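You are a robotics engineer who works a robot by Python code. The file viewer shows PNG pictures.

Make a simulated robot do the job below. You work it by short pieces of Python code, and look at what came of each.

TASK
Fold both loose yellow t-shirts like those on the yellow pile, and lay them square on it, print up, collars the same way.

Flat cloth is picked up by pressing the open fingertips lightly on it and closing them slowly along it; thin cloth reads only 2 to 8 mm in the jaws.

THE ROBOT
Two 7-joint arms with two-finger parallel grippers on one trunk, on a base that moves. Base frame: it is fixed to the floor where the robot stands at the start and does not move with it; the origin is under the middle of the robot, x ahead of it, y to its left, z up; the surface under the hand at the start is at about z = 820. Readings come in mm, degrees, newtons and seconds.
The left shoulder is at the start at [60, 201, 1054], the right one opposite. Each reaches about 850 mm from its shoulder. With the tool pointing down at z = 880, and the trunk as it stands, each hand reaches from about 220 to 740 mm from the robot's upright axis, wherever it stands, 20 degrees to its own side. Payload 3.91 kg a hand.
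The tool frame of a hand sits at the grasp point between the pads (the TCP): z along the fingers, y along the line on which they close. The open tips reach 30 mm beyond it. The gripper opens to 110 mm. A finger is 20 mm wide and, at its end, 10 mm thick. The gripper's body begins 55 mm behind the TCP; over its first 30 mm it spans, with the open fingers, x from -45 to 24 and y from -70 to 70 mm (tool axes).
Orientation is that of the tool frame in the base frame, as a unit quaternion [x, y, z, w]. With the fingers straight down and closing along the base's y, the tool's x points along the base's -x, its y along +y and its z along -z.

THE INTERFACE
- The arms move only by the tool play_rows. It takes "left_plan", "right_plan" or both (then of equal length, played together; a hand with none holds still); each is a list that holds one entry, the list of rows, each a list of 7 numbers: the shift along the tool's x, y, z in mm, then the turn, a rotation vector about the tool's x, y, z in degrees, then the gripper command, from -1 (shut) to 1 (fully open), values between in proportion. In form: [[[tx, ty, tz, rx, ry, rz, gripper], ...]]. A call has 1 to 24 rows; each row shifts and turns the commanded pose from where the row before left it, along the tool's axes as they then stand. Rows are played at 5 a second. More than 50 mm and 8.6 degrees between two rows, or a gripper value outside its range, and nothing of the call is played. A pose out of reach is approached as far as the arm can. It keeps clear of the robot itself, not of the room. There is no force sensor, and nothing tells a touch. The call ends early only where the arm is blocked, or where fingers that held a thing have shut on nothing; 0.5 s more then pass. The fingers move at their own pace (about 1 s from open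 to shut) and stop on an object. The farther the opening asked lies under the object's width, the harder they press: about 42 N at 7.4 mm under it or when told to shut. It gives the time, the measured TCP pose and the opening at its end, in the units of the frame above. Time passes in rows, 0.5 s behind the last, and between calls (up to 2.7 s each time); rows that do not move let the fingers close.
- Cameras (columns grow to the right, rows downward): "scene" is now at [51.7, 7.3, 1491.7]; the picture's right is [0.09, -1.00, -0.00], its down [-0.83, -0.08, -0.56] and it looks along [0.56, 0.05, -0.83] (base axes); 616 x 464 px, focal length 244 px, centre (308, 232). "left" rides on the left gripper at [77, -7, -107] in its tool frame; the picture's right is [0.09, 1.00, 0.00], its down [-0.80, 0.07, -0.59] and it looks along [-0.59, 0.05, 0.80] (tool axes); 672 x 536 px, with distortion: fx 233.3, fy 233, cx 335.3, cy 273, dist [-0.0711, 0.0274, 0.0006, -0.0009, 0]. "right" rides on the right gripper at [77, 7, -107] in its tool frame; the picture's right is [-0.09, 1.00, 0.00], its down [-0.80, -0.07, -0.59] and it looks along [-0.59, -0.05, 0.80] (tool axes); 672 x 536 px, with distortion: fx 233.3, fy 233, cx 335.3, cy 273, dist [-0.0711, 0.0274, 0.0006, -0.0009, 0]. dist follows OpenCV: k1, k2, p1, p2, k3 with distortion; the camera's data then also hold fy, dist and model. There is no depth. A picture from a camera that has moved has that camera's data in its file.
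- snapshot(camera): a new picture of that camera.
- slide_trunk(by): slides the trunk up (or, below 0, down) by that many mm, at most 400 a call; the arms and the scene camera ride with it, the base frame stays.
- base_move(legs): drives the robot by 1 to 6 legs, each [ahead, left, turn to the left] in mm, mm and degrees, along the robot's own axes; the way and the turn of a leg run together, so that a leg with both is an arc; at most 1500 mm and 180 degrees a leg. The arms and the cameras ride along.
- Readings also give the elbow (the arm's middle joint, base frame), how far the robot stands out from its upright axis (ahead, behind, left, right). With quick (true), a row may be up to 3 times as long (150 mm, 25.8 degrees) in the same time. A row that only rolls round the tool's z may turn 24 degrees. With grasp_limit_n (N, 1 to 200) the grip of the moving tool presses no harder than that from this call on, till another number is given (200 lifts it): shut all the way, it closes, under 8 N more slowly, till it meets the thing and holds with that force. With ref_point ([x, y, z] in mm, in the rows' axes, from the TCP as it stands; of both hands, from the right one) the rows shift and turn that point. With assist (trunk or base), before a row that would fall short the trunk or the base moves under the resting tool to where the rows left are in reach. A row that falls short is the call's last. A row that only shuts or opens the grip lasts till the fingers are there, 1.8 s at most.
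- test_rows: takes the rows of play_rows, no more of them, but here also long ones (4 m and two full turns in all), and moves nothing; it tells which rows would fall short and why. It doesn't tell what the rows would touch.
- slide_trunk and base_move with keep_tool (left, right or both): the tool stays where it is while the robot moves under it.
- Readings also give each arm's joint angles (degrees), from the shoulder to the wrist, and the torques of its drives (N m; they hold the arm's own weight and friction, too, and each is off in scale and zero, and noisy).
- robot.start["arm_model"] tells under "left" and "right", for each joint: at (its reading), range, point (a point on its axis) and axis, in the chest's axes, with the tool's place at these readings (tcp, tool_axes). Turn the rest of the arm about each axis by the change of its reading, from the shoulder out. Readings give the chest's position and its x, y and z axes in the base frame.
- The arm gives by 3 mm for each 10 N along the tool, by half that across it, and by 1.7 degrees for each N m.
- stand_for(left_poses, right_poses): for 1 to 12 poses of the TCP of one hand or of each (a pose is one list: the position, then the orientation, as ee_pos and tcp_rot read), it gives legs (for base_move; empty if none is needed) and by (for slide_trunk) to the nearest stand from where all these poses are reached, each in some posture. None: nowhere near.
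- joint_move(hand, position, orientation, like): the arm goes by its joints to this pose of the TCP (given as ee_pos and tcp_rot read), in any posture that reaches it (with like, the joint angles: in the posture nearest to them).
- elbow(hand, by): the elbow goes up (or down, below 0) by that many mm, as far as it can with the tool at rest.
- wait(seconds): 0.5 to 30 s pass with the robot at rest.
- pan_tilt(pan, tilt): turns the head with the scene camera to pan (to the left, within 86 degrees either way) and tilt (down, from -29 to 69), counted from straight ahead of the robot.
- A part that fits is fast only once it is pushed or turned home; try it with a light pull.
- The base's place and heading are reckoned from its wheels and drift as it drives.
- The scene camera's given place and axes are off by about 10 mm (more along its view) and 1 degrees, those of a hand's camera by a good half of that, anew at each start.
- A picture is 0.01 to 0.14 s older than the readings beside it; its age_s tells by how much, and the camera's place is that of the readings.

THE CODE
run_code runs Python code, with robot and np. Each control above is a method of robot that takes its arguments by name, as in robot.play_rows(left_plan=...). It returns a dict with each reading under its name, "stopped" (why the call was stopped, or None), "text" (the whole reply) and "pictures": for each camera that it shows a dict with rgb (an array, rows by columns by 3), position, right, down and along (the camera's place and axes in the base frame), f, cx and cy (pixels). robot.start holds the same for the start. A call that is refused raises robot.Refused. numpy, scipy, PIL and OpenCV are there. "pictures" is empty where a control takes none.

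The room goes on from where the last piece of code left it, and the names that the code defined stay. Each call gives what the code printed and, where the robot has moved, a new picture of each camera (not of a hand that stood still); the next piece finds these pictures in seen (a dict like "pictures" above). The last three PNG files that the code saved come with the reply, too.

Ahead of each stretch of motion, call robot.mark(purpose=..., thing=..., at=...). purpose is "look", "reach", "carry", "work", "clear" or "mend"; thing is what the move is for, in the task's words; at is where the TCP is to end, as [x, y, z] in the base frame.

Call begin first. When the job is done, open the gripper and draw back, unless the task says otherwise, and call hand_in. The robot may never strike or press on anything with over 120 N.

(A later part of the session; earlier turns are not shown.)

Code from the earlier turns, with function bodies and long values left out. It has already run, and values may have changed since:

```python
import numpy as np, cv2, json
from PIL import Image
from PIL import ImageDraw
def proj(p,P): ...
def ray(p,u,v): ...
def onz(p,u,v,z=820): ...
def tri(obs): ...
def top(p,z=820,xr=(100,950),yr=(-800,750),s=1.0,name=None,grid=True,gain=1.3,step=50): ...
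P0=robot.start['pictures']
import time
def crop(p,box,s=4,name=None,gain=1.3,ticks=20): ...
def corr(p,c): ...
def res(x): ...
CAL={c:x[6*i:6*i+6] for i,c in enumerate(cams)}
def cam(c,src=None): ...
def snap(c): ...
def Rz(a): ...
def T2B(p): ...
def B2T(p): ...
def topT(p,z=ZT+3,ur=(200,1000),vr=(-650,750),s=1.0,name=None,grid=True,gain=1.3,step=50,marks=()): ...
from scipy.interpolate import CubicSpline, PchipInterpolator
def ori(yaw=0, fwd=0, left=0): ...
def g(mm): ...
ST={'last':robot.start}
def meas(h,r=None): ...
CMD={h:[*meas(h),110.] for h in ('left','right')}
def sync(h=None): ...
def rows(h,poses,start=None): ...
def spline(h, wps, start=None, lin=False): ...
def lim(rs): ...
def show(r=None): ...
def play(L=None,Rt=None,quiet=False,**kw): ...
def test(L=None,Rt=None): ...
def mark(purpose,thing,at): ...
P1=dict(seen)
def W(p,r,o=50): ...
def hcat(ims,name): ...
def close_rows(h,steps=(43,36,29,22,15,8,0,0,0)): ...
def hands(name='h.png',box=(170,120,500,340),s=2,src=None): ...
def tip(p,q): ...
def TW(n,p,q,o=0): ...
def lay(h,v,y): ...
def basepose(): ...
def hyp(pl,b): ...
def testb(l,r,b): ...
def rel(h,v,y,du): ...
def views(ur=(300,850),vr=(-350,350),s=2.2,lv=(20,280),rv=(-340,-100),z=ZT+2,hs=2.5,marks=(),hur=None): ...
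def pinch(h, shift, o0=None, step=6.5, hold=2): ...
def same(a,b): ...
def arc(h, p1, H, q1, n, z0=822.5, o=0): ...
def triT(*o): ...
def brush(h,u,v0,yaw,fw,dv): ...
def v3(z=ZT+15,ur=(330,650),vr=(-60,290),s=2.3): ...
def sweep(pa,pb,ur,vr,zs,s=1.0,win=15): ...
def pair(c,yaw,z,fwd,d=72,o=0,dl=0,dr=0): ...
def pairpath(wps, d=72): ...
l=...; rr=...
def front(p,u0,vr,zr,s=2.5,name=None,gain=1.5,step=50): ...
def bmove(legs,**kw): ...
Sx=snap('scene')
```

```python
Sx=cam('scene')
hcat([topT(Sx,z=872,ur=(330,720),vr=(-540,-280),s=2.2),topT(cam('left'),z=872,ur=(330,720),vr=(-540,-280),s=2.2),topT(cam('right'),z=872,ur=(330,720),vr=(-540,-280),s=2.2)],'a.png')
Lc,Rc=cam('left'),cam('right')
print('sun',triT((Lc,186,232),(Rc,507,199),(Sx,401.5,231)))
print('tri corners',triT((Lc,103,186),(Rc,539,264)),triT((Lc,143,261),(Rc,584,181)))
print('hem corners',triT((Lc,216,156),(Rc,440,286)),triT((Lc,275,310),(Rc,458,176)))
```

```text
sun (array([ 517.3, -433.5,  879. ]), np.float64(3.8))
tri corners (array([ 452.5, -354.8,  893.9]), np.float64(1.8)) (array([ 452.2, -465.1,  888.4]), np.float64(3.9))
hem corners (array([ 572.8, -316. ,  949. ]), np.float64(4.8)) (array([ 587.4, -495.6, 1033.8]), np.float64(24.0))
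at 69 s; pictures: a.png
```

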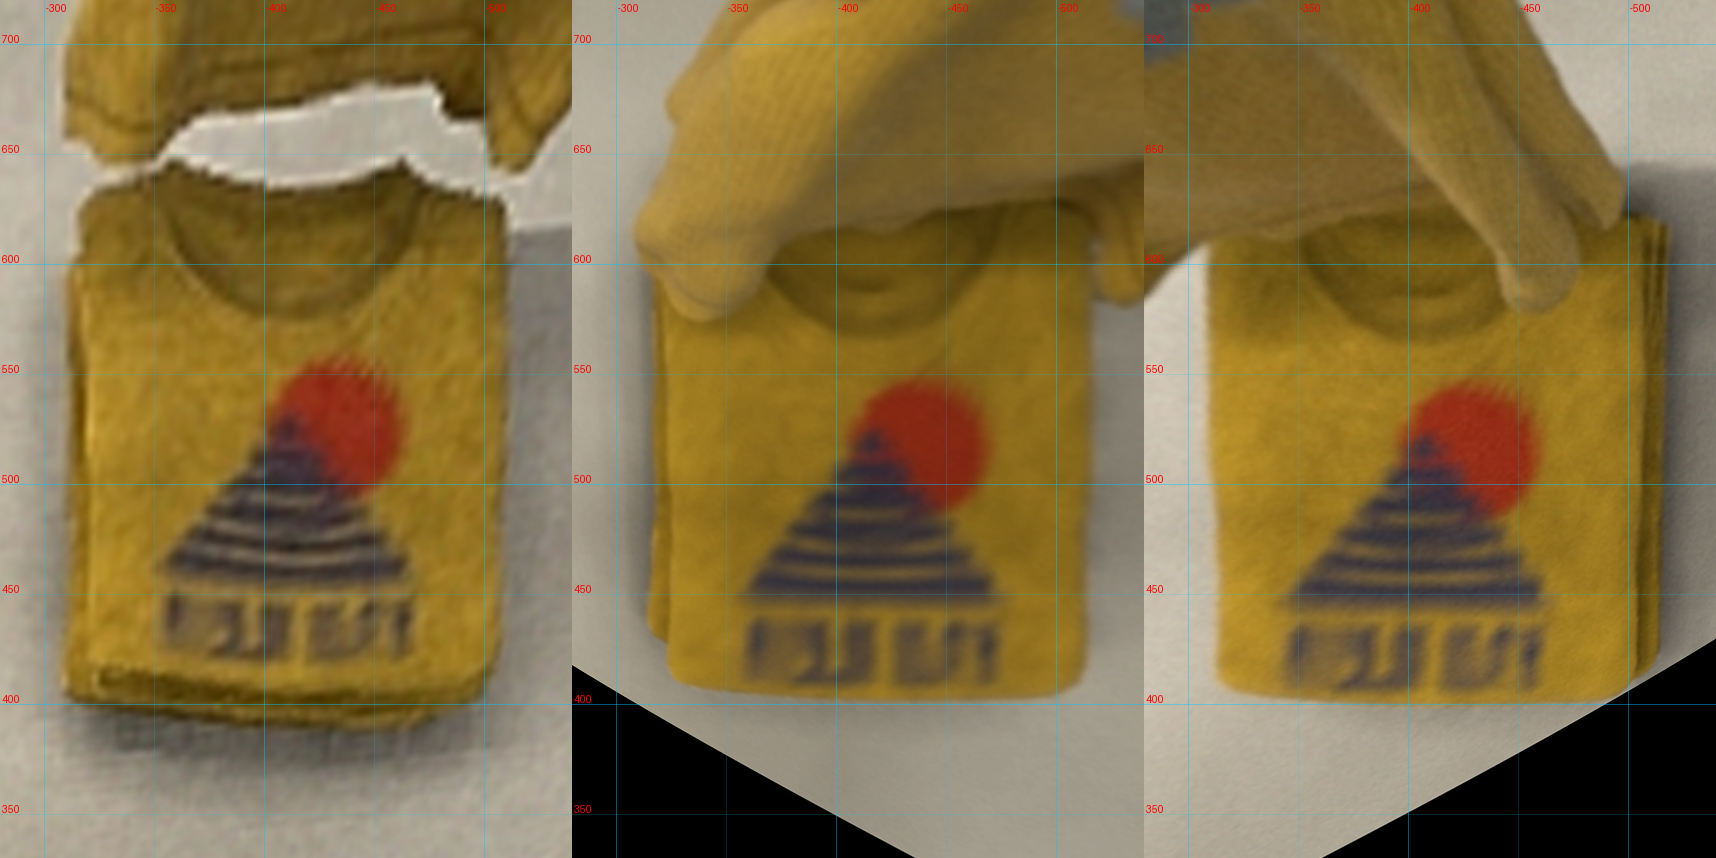

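```python
l,rr=pairpath([(0,623.3,-409.2,1139.4,90,30,0,0),(3,664,-415,1130,90,37,0,0),(3,632,-415,1088,90,37,0,0),(5,535,-415,1003,90,35,0,0),(4,452,-415,932,90,32,0,0),(3,420,-415,904,90,30,0,0)])
print(lim(rows('left',l)),lim(rows('right',rr)),test(l,rr))
mark('carry','folded yellow t-shirt: lay on the pile',(l[-1][0]+rr[-1][0])/2)
r=play(l,rr)
def pileview(z,name='a.png',ur=(330,720),vr=(-550,-270)):
    hcat([topT(snap(c),z=z,ur=ur,vr=vr,s=2.1,gain=1.4) for c in ('scene','left','right')],name)
pileview(900)
```

```text
[29.7  3.4] [29.7  3.3] every row is in reach
left pos [ 405.6 -342.7  930.3] err [0.6 0.3 0.3] rot err 0.1 open 6.3 J [-51.8, 51.3, 8.0, 102.3, -65.1, 47.2, 16.0] T [-2.87, -13.52, 2.23, -3.19, -0.11, 0.34, 0.0] elb [ 250. -121. 1323.]
right pos [ 405.2 -486.8  930.3] err [0.2 0.2 0.3] rot err 0.3 open 6.9 J [-15.2, 8.4, -33.2, 137.5, -77.3, 3.7, -35.5] T [-3.38, -2.82, 1.09, -5.1, -0.33, -0.23, -0.11] elb [ 135. -504. 1372.]
t 74.4 stopped None chest [  28.3 -201.1 1053.4] [-9.9, -200.3, -10.7]
wall s 129.2
at 75 s; pictures: scene, right, left, a.png
```

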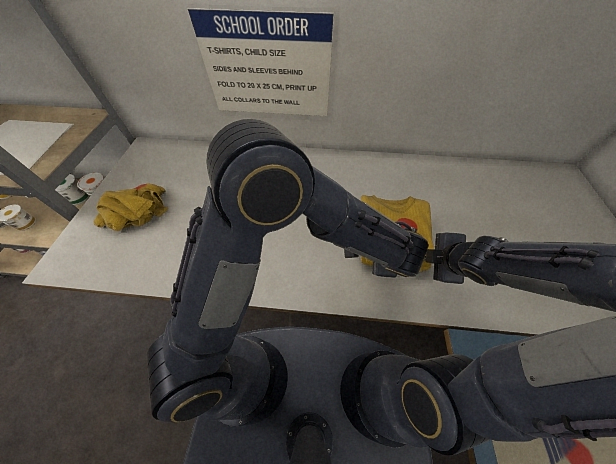

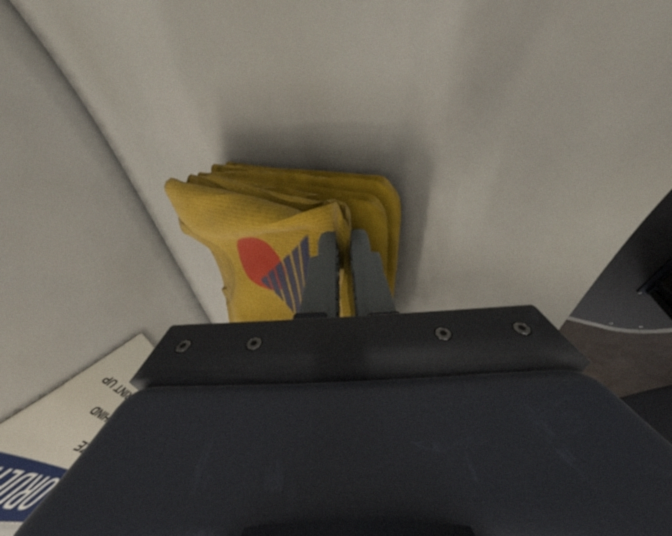

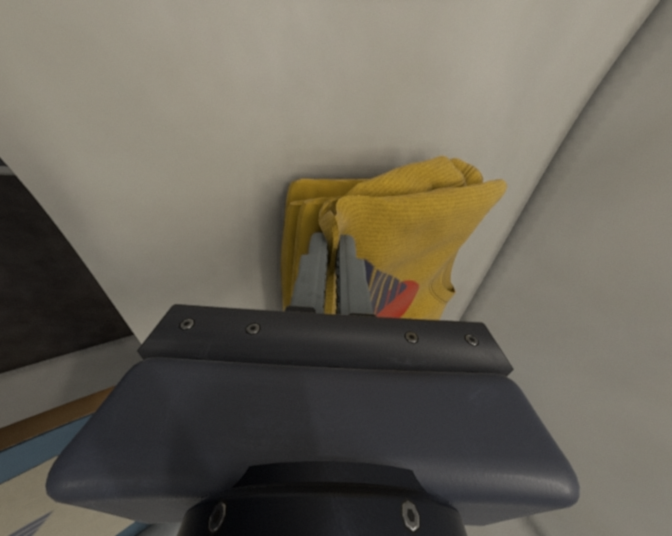

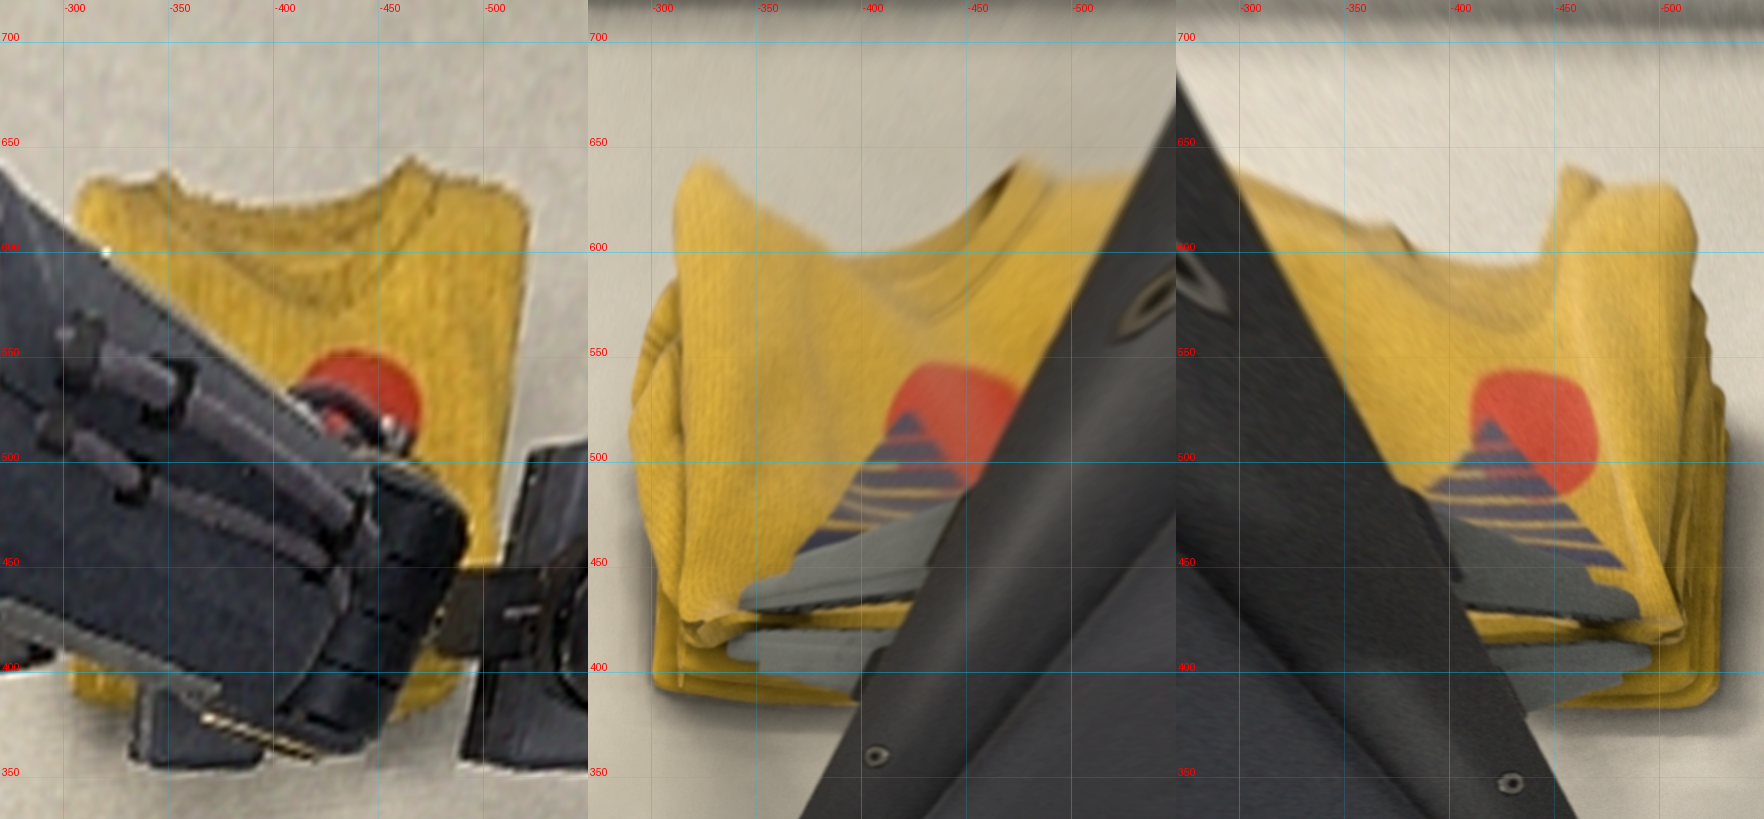

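```python
def letgo(h,v,y,u=415,z=901):
    q=ori(y,30);p=np.array([u,v,z]);zz=q.apply([0,0,1])
    a=spline(h,[TW(1,p,q,0),TW(1,p,q,30),TW(2,p,q,30)],lin=True)
    a+=spline(h,[TW(2,p-zz*40+[-4,0,0],ori(y,26),32),TW(3,[400,v+(45 if h=='left' else -10),1010],ori(y,10),45)],start=a[-1])
    return a
l=letgo('left',-343,-90);rr=letgo('right',-487,90)
l+=spline('left',[TW(6,[450,-40,1040],ori(-70,0),60)],start=l[-1]);rr+=spline('right',[TW(6,[400,-540,1060],ori(55,0),70)],start=rr[-1])
print(lim(rows('left',l)),lim(rows('right',rr)),test(l,rr))
mark('clear','folded yellow t-shirt on the pile',l[-1][0])
r=play(l,rr)
pileview(900)
crop(robot.snapshot(camera='scene')['pictures']['scene'],(335,175,460,290),8,'b.png',gain=1.4)
```

```text
[44.3  5.3] [31.4  6.1] every row is in reach
left pos [ 450.1  -38.9 1069.9] err [ 0.1  1.1 -0.1] rot err 0.4 open 60.3 J [-5.7, 16.7, 14.3, 98.3, -23.7, 73.8, -42.3] T [-4.39, -10.17, 3.27, -4.1, -0.12, 0.19, 0.05] elb [ 183.  104. 1361.]
right pos [ 400.  -538.8 1089.9] err [-0.   1.2 -0.1] rot err 0.5 open 69.9 J [-1.7, 1.4, -10.2, 100.5, -20.6, 75.6, -58.8] T [-3.12, -4.95, 2.84, -8.89, -0.21, 0.01, -0.16] elb [  96. -517. 1371.]
t 82.3 stopped None chest [  28.3 -200.4 1053.7] [-9.9, -200.3, -10.7]
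wall s 92.0
at 82 s; pictures: scene, right, left, a.png, b.png
```

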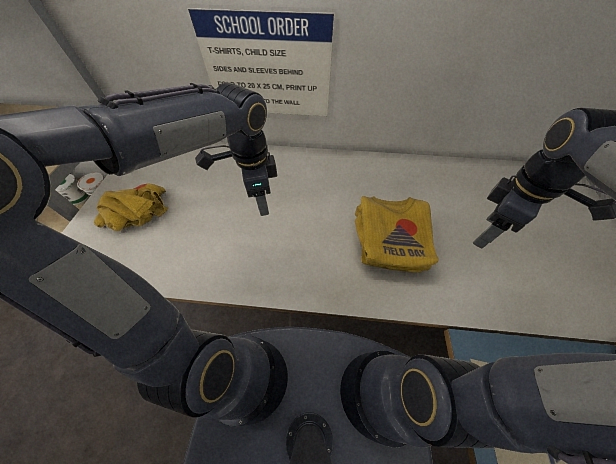

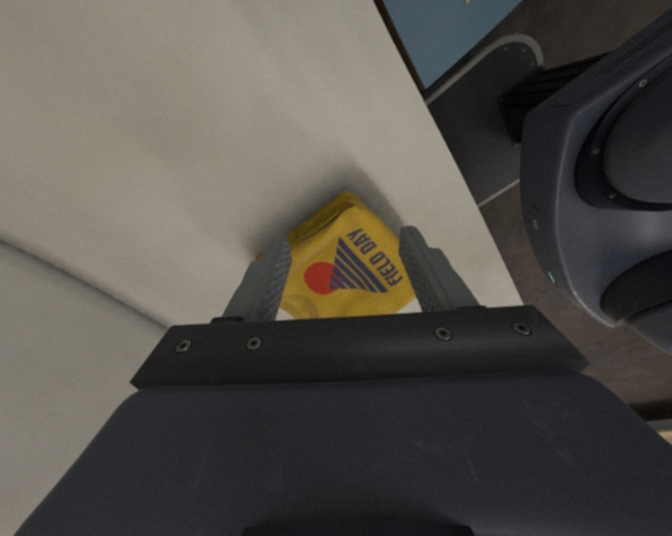

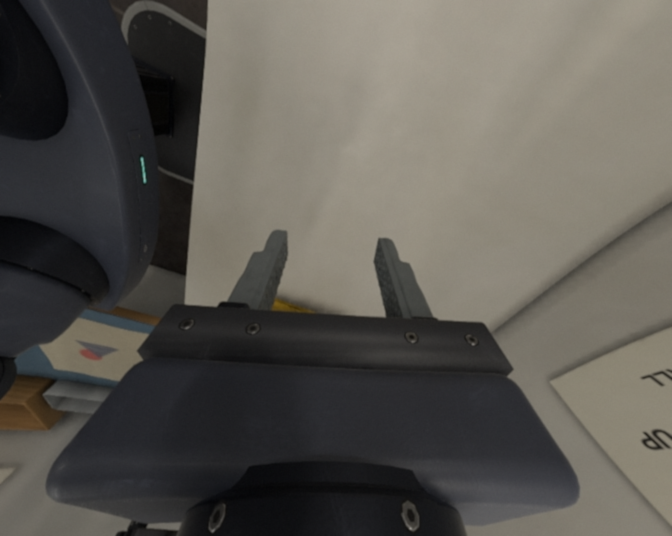

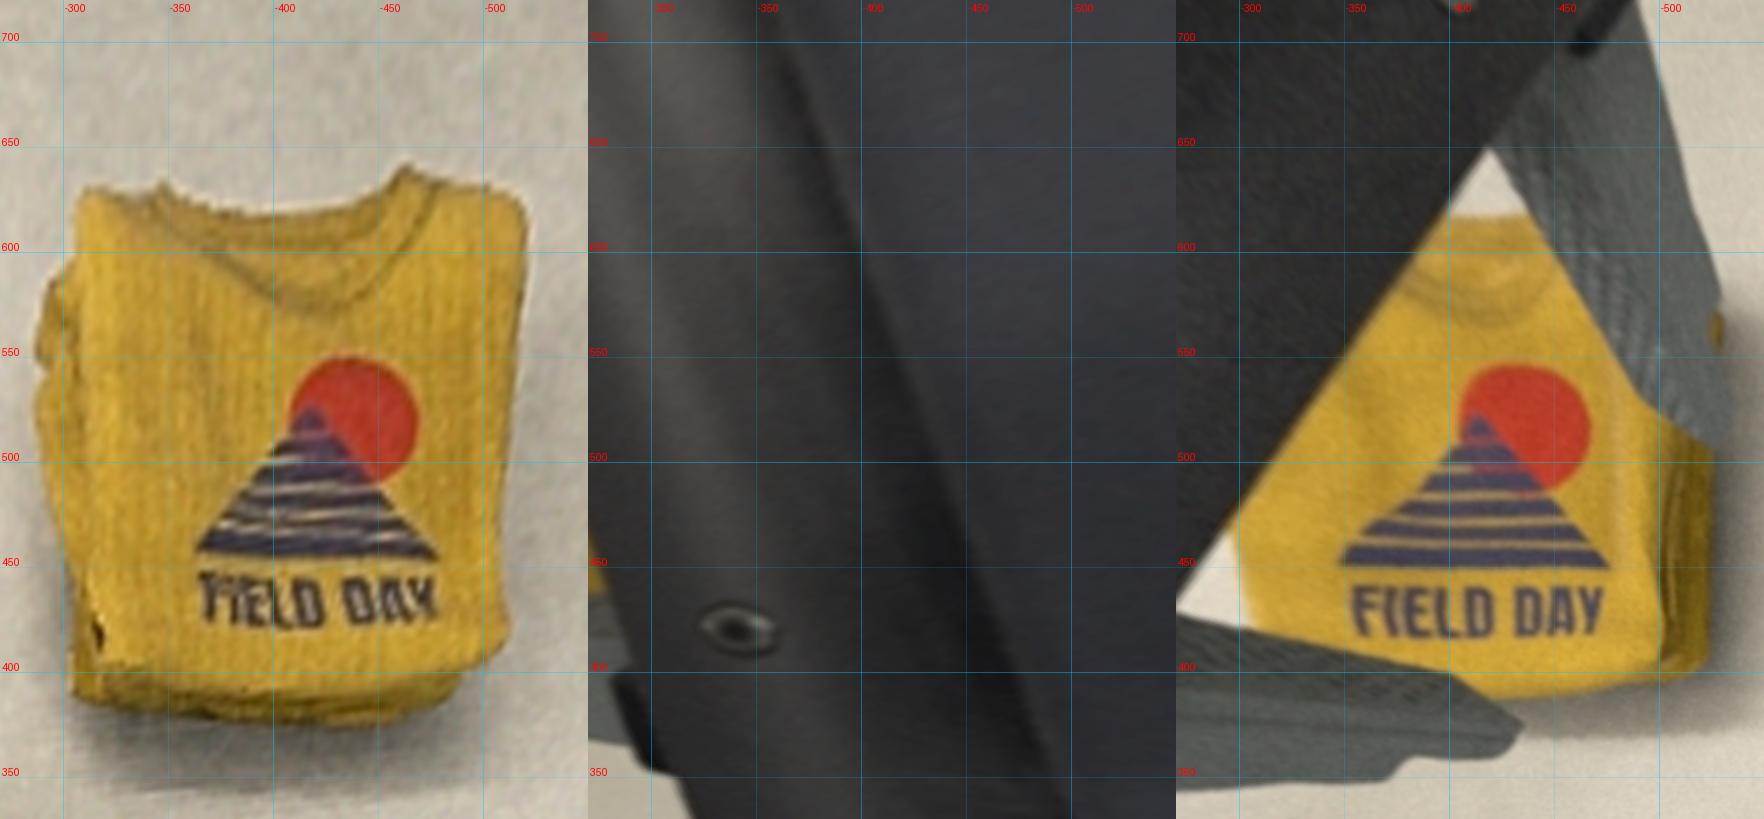

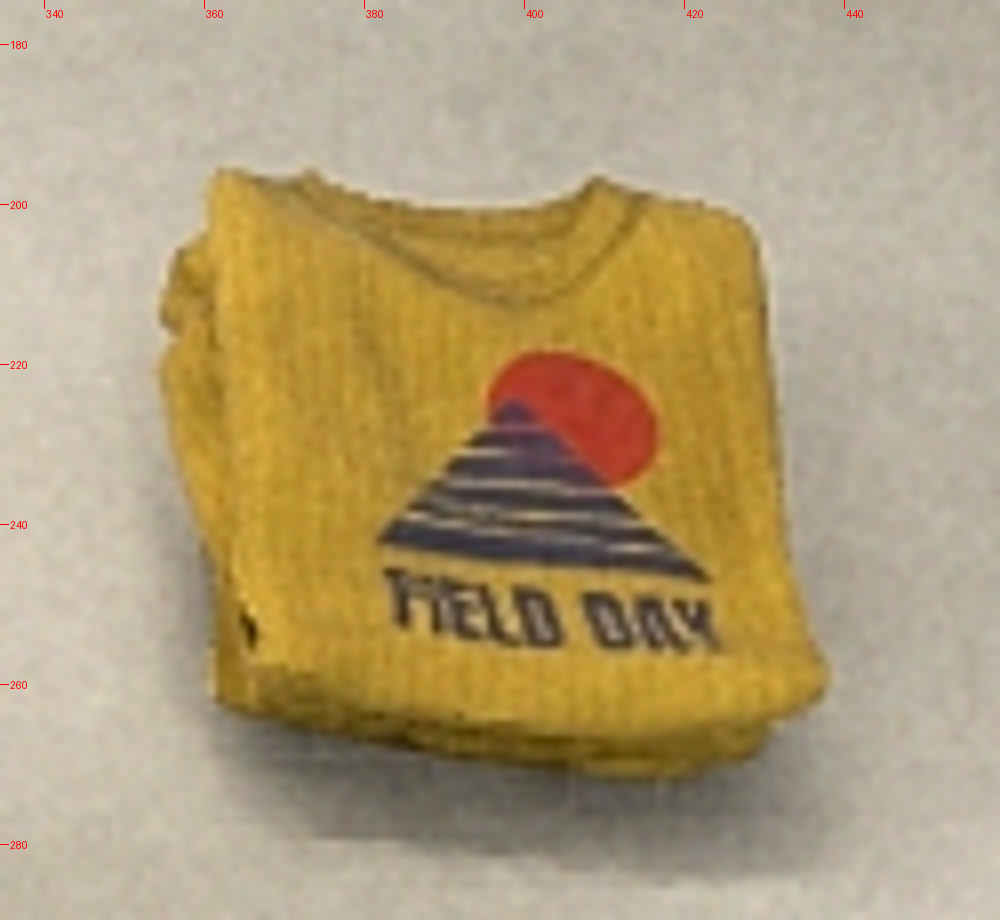

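```python
mark('reach','crumpled yellow t-shirt',[450,215,1070])
r=bmove([[0,255,0]])
Sx=snap('scene');P4s=Sx
topT(Sx,name='a.png',s=1.2)
crop(Sx,(150,165,270,255),10,'b.png',gain=1.5,ticks=10)
```

```text
left pos [ 450.   220.4 1070. ] err [0. 0. 0.] rot err 0.0 open 60.3 J [-5.8, 16.7, 14.4, 98.3, -23.8, 73.8, -42.2] T [-3.23, -10.62, 2.78, -3.91, -0.11, 0.1, 0.04] elb [ 184.  364. 1361.]
right pos [ 399.5 -279.6 1090.1] err [0. 0. 0.] rot err 0.0 open 69.9 J [-1.6, 1.4, -10.3, 100.2, -20.3, 75.8, -59.2] T [-3.9, -5.08, 3.36, -7.89, -0.05, 0.03, -0.08] elb [  95. -256. 1371.]
t 84.2 stopped None chest [  28.1   60.  1053.7] [37.7, 54.7, -10.6]
wall 1.8801169395446777
at 84 s; pictures: scene, right, left, a.png, b.png
```

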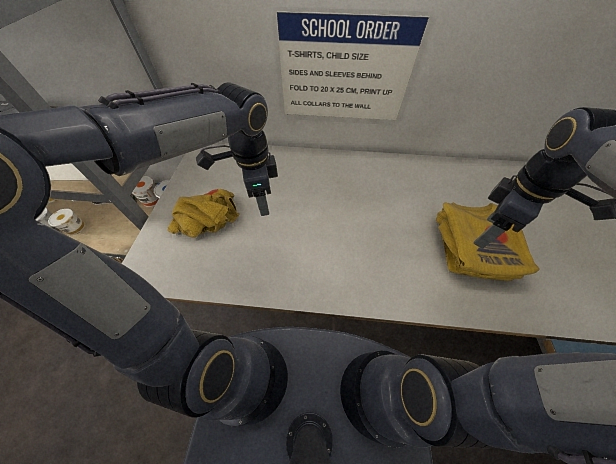

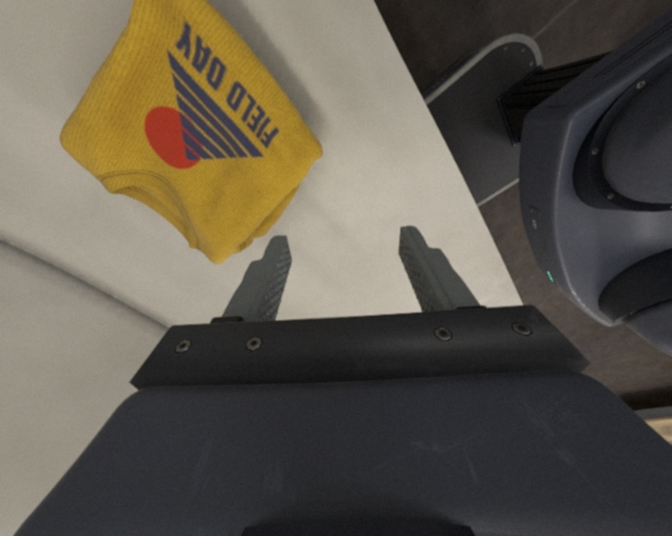

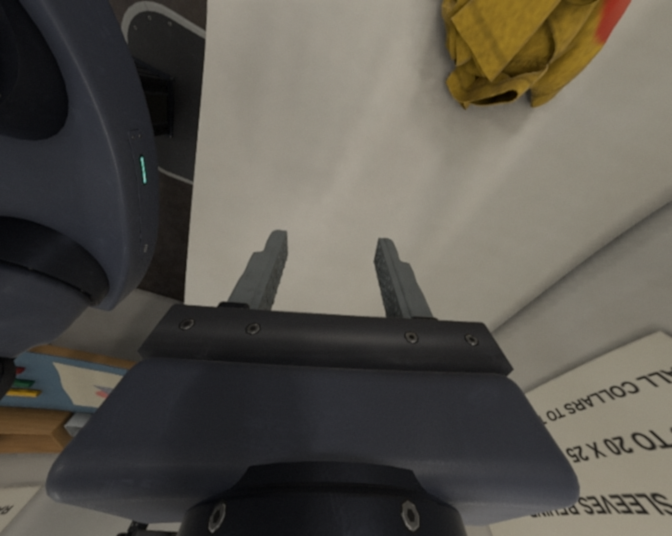

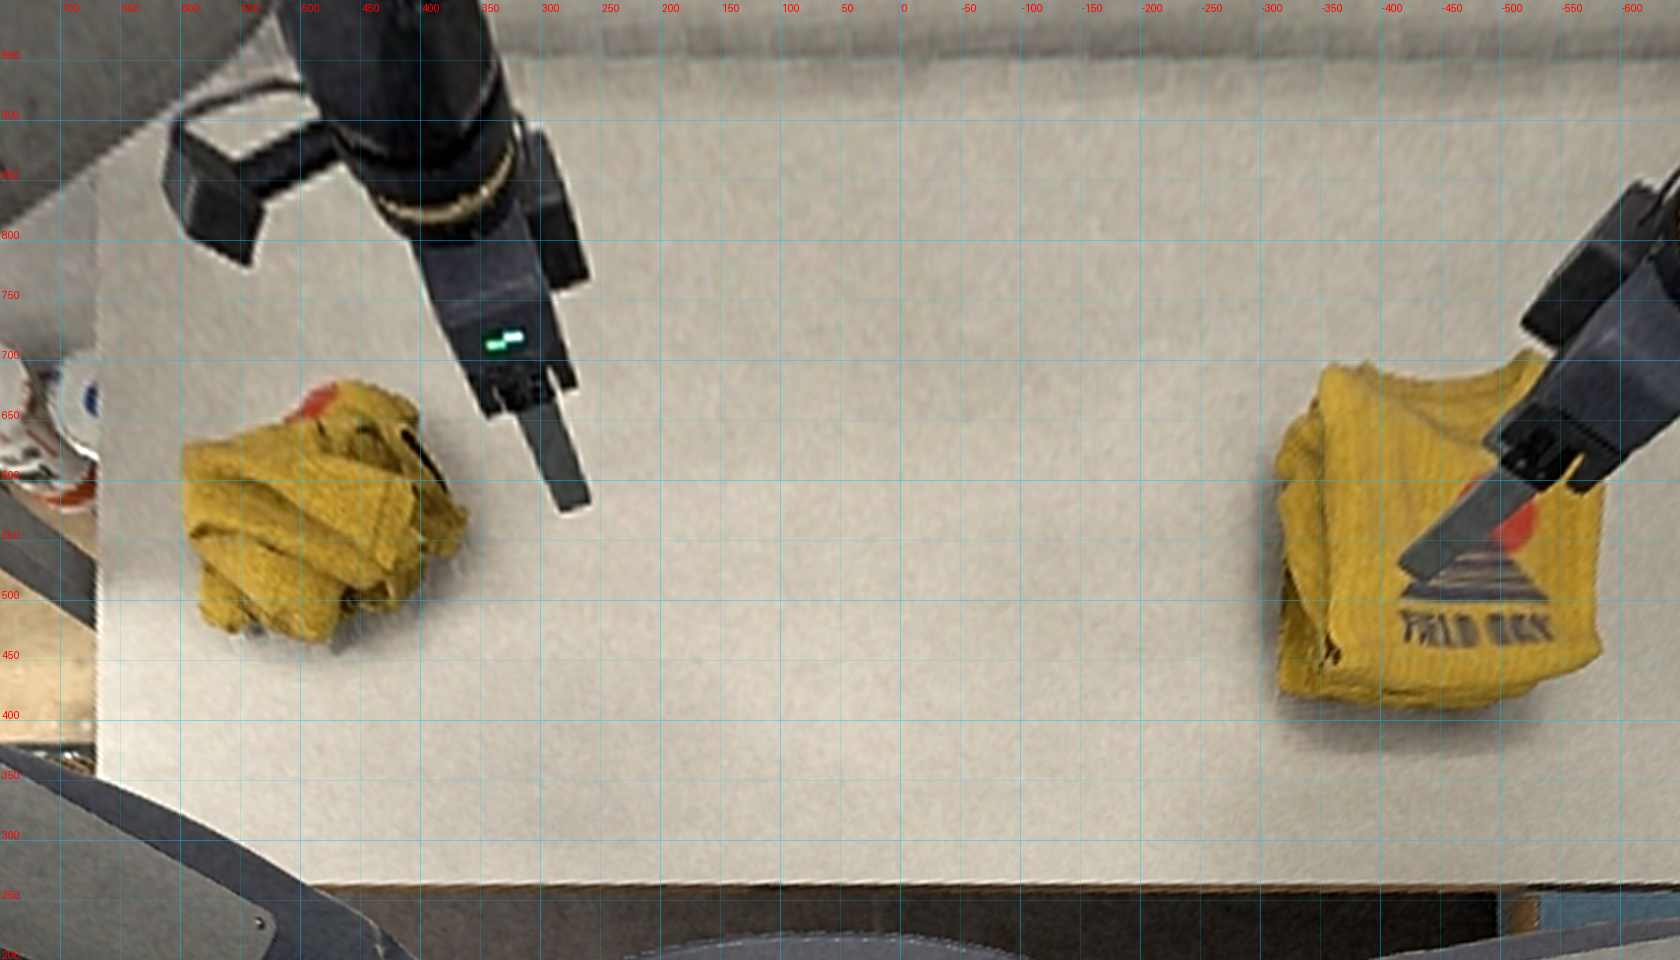

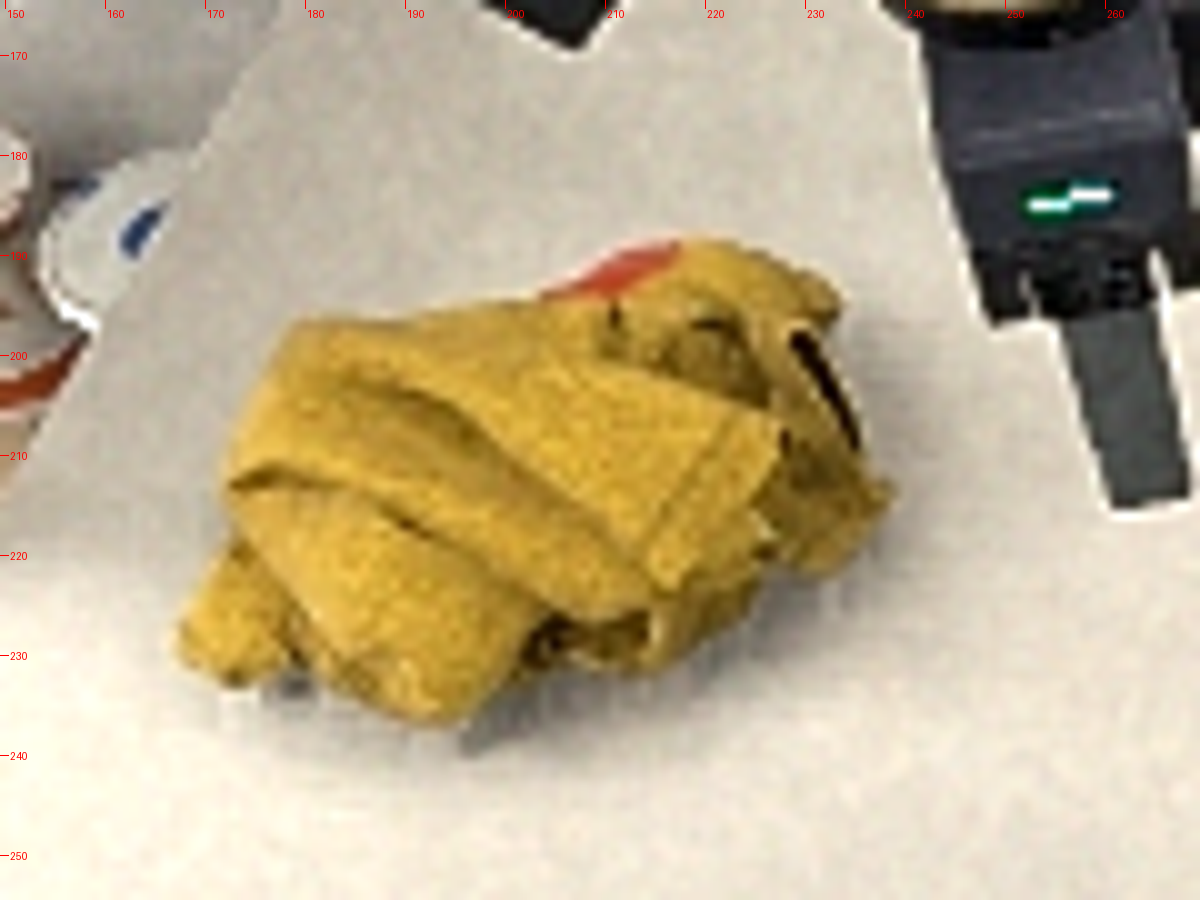

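```python
P4=dict(seen)
hcat([crop(seen['left'],(430,0,640,120),5,gain=1.8),crop(P1['left'],(405,135,565,265),5,gain=1.8)],'a.png')
L4=cam('left');L1=corr(P1['left'],CAL['left']);L0=corr(P0['left'],CAL['left']);R0=corr(P0['right'],CAL['right'])
print('A',triT((L4,491,81),(P4s,227.5,206),(L0,366.7,252.5),(R0,609,288)))
print('hem2',triT((L4,451,19),(P4s,216,223.5),(L0,391.5,220),(R0,655,256.5)))
for yaw in (-188,-8):
  for le in (50,60,70):
    q=Rz(-8)*ori(yaw+8,0,le);z=q.apply([0,0,1]);p=np.array([548,408,872.])
    print(yaw,le,test([W([480,250,1020],ori(-125 if yaw<-90 else -30,0,20)),W(tip(p-z*70,q),q),W(tip(p,q),q),W(tip(p+[0,0,150],q),q)],None)[:300])
```

```text
A (array([559.8, 380.3, 879. ]), np.float64(3.7))
hem2 (array([492.5, 399.3, 874.2]), np.float64(4.1))
-188 50 every row is in reach
-188 60 every row is in reach
-188 70 every row is in reach
-8 50 every row is in reach
-8 60 every row is in reach
-8 70 every row is in reach
at 84 s; pictures: scene, a.png
```

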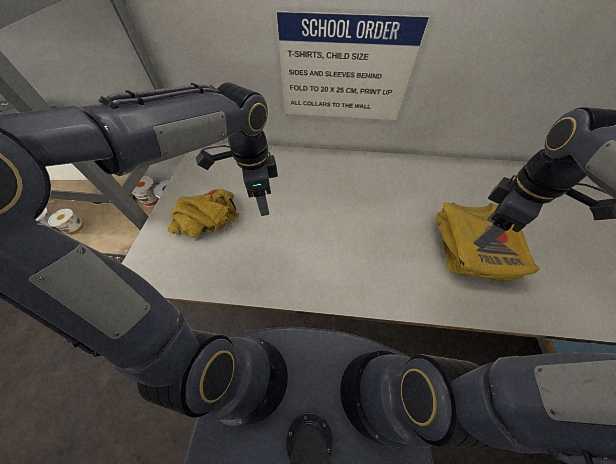

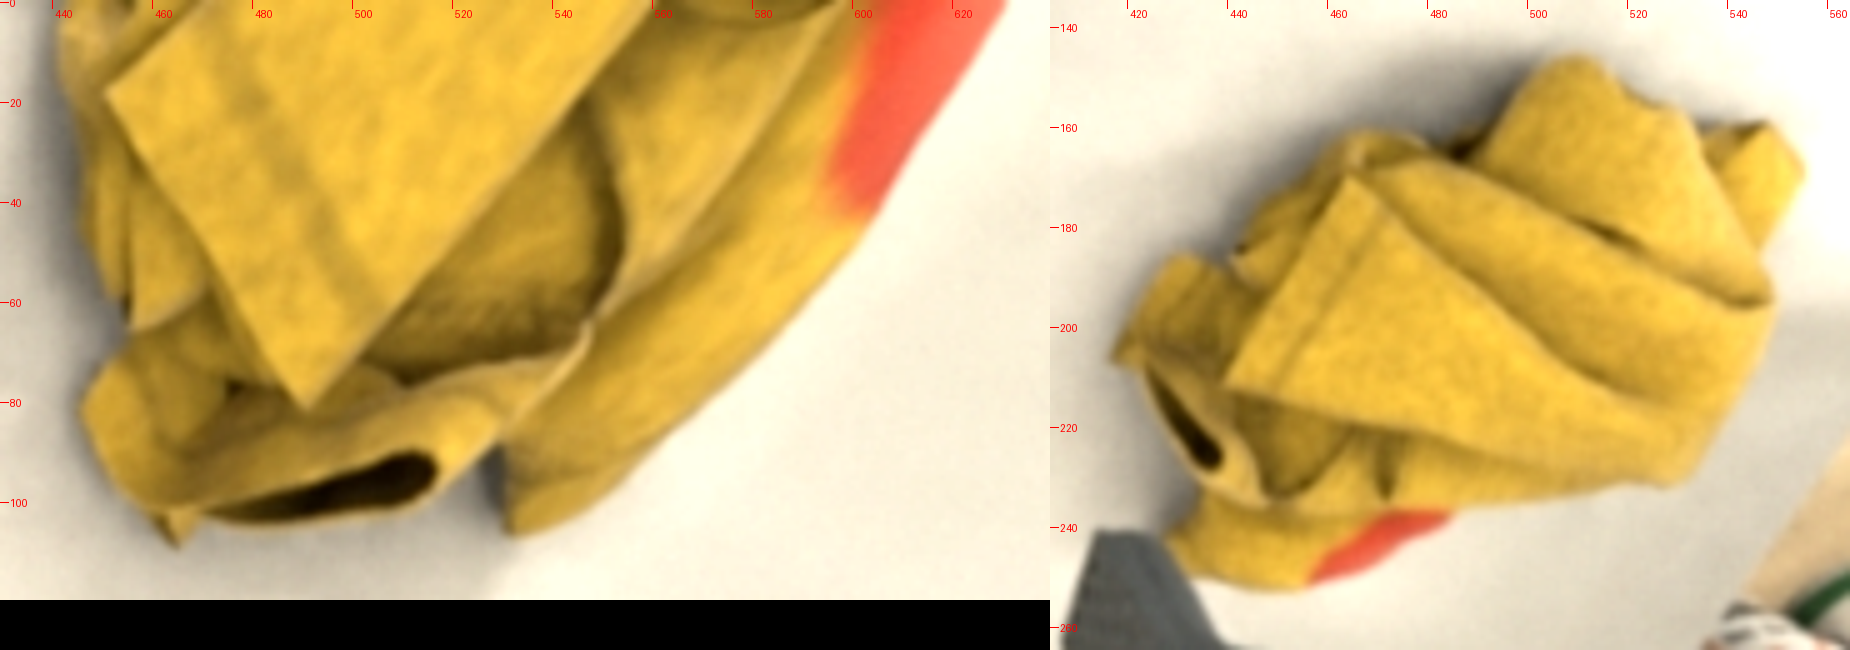

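```python
qA=Rz(-13)*ori(-180,0,68);zA=qA.apply([0,0,1]);pA=np.array([552,412.5,878.])
mark('reach','crumpled yellow t-shirt: hem corner',tip(pA,qA))
l=spline('left',[TW(17,pA-zA*75+[0,0,-8],qA,38)])
# flowing: stay high first, then come down behind the corner
l=[(p+np.array([0,-25,25])*np.sin(np.pi*(i+1)/17),q,o) for i,(p,q,o) in enumerate(l)]
print(lim(rows('left',l)),test(l,None))
r=play(l,None)
hcat([crop(r['pictures']['left'],(200,110,470,330),4,gain=1.7)],'a.png')
```

```text
[18.1  7.8] every row is in reach
left pos [529.5 318.3 908.5] err [-0.6  0.7 -0.8] rot err 0.2 open 37.2 J [-10.4, 58.2, 4.6, 98.5, -89.8, 91.7, -117.8] T [-6.8, -16.62, 2.72, -2.09, -0.48, 1.25, 0.07] elb [ 369.  275. 1239.]
right pos [ 399.4 -278.5 1090.4] err [-0.1  1.1  0.3] rot err 0.3 open 69.9 J [-1.6, 1.3, -10.3, 100.4, -20.3, 75.8, -59.2] T [-3.06, -4.6, 2.95, -8.71, -0.13, -0.01, -0.04] elb [  94. -256. 1372.]
t 88.2 stopped None chest [  28.5   60.9 1054. ] [37.7, 55.0, -10.6]
wall s 4.0
Traceback (most recent call last):
  File "code49", line 9, in <module>
    hcat([crop(r['pictures']['left'],(200,110,470,330),4,gain=1.7)],'a.png')
               ~~~~~~~~~~~~~^^^^^^^^
KeyError: 'left'
at 88 s; pictures: scene, left
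```

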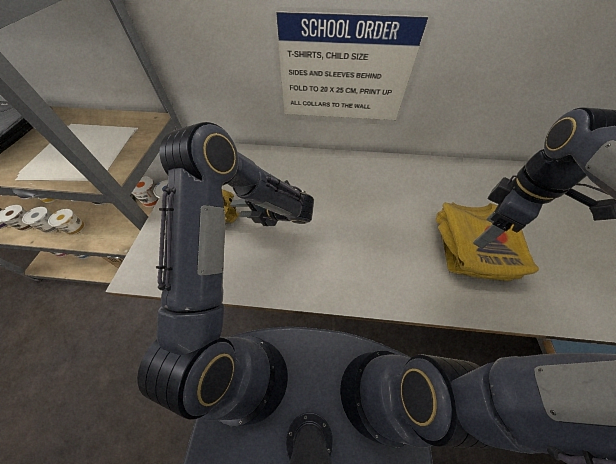

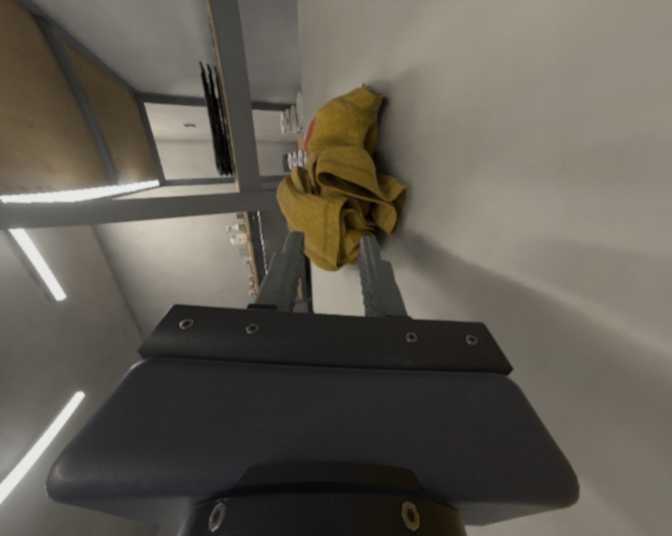

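```python
def overlay(p,box,s,pts=(),lines=(),gain=1.8,rot=0):
    I=crop(p,box,s,gain=gain,ticks=10);D=ImageDraw.Draw(I)
    f=lambda X:tuple((proj(p,T2B(X))-box[:2]+.5)*s)
    for X in pts:
        a=f(X);D.ellipse([a[0]-5,a[1]-5,a[0]+5,a[1]+5],outline=(255,0,255),width=2)
    for Ls in lines: D.line([f(X) for X in Ls],fill=(0,255,255),width=1)
    return I.rotate(rot,expand=True)
def fingers(tp,q,o):
    out=[]
    for sy in (-1,1):
        out.append([tp+q.apply(k) for k in ([8,sy*o/2,-40],[8,sy*o/2,0],[-8,sy*o/2,0],[-8,sy*o/2,-40])])
    return out
L5=cam('left')
overlay(L5,(260,110,420,290),7,pts=[[560,380,878],[493,400,874]],lines=fingers(pA,qA,38),rot=-90).save('a.png')
```

```text
at 88 s; pictures: a.png
```

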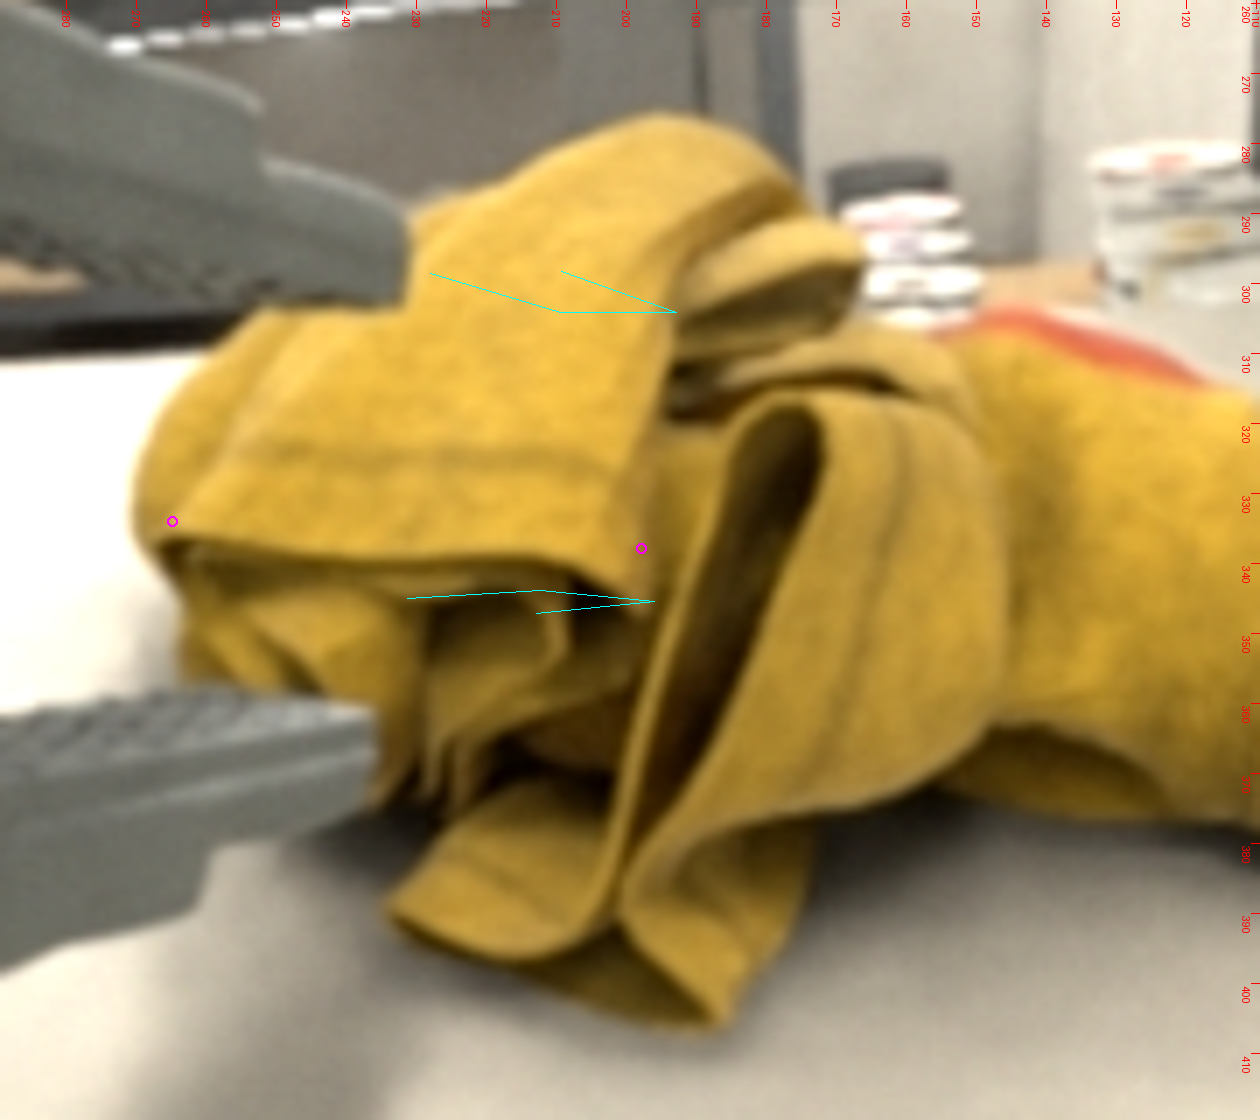

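```python
pA=np.array([549,411,874.]);hA=np.array([zA[0],zA[1],0]);hA/=np.linalg.norm(hA)
l=spline('left',[TW(2,pA-hA*42+[0,0,2],qA,38),TW(3,pA,qA,38)])
r=play(l,None)
overlay(snap('left'),(260,130,420,300),6,rot=-90).save('a.png')
```

```text
left pos [542.8 384.8 884.8] err [ 0.1  0.9 -0.4] rot err 0.2 open 37.2 J [-4.1, 58.2, -0.3, 98.0, -96.2, 84.2, -118.1] T [-7.24, -17.27, 1.99, -1.72, -0.58, 1.3, 0.03] elb [ 373.  305. 1229.]
right pos [ 399.4 -278.3 1090.5] err [-0.   1.3  0.4] rot err 0.2 open 69.9 J [-1.6, 1.3, -10.3, 100.4, -20.3, 75.8, -59.2] T [-3.22, -4.59, 2.87, -8.4, -0.17, -0.02, -0.14] elb [  94. -256. 1372.]
t 89.8 stopped None chest [  28.6   61.1 1054. ] [37.7, 55.0, -10.6]
wall s 13.8
at 90 s; pictures: scene, left, a.png
```

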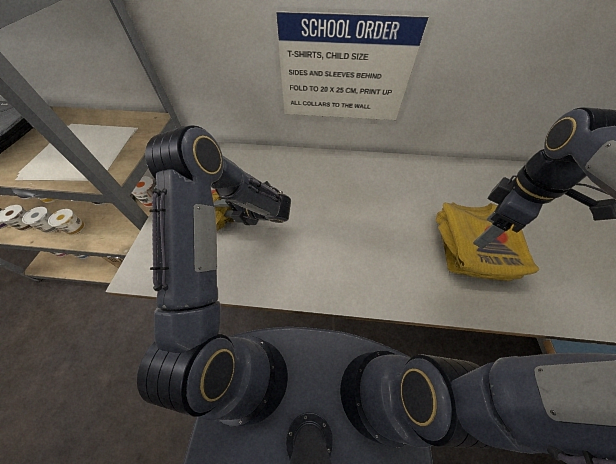

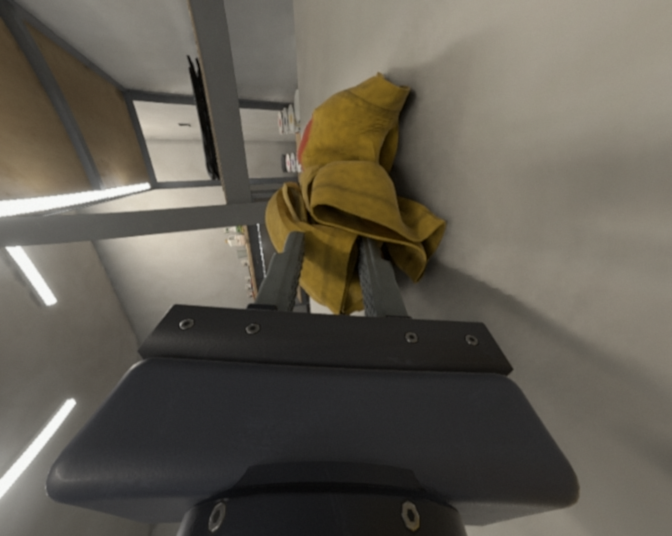

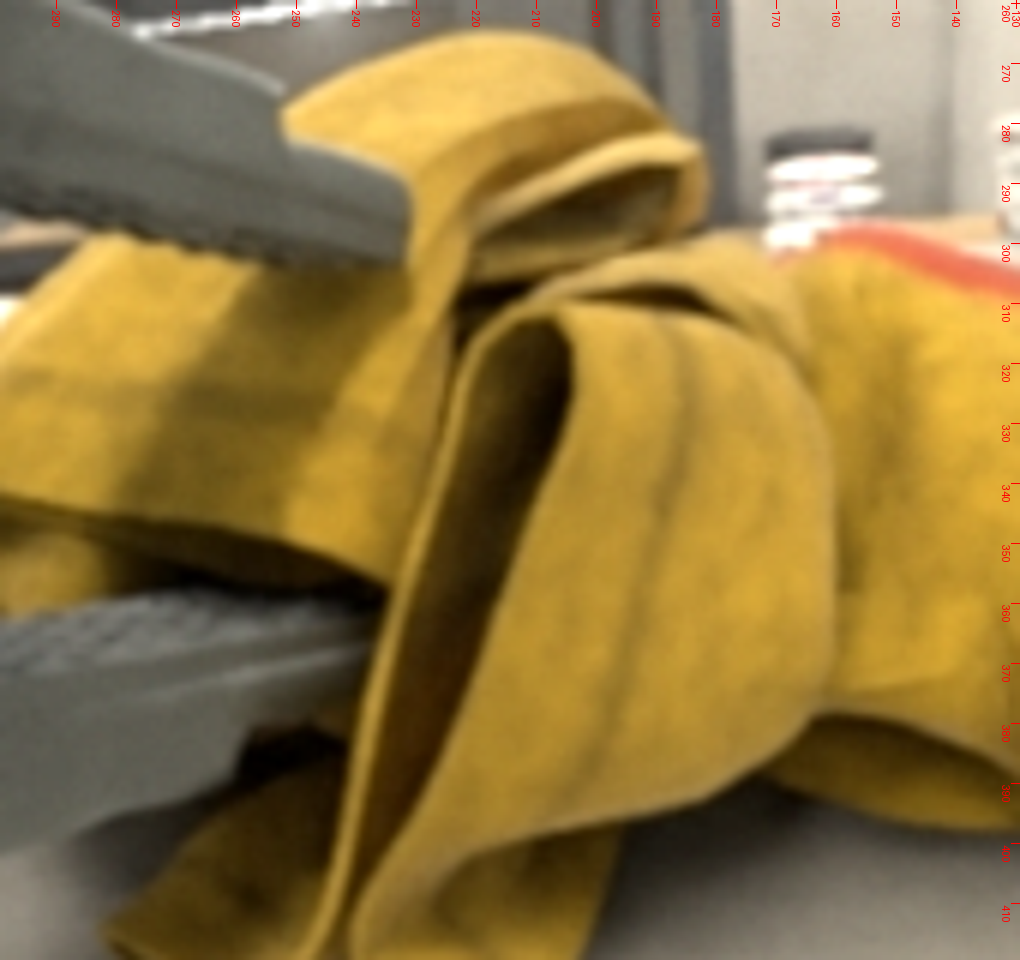

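```python
l=spline('left',[TW(1,pA+[0,0,1],qA,24),TW(1,pA+[0,0,3],qA,10),TW(1,pA+[0,0,4],qA,0),TW(2,pA+[0,0,4],qA,0)],lin=True)
r=play(l,None)
l=spline('left',[TW(3,[549,415,950],Rz(-8)*ori(-180,0,50)),TW(7,[555,400,1130],ori(-155,18,15)),TW(7,[565,300,1330],ori(-115,48,0)),TW(5,[570,200,1420],ori(-90,68,0))])
print(lim(rows('left',l)),test(l,None))
mark('work','crumpled yellow t-shirt: lift by a hem corner to open it',l[-1][0])
if r['left_opening']>0.8: r=play(l,None)
```

```text
left pos [542.2 384.5 888.5] err [-0.5  0.6 -0.7] rot err 0.3 open 3.3 J [-4.3, 57.6, -0.3, 98.3, -96.0, 84.3, -118.3] T [-6.65, -16.87, 2.15, -1.63, -0.53, 1.28, 0.03] elb [ 371.  305. 1232.]
right pos [ 399.4 -278.3 1090.5] err [-0.   1.3  0.4] rot err 0.3 open 69.9 J [-1.6, 1.3, -10.3, 100.4, -20.3, 75.8, -59.2] T [-3.0, -4.82, 2.96, -8.41, -0.14, -0.04, -0.12] elb [  94. -256. 1372.]
t 92.1 stopped None chest [  28.6   61.1 1054. ] [37.7, 55.0, -10.6]
wall s 49.3
[33.3  8. ] every row is in reach
left pos [ 542.6  200.6 1431.6] err [0.4 0.6 0.4] rot err 0.2 open 3.0 J [-13.5, 6.8, 29.7, 70.9, -59.5, 59.5, -51.8] T [-2.33, -7.74, 2.94, -4.92, -0.69, -1.21, 0.02] elb [ 126.  370. 1372.]
right pos [ 399.7 -278.6 1090.4] err [0.2 1.  0.3] rot err 0.3 open 69.9 J [-1.6, 1.5, -10.3, 100.2, -20.2, 75.9, -59.3] T [-3.06, -5.19, 2.8, -7.93, -0.11, 0.02, -0.12] elb [  95. -256. 1371.]
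t 97.1 stopped None chest [  28.    61.1 1053.5] [37.7, 55.0, -10.6]
wall s 104.6
at 97 s; pictures: scene, left
```

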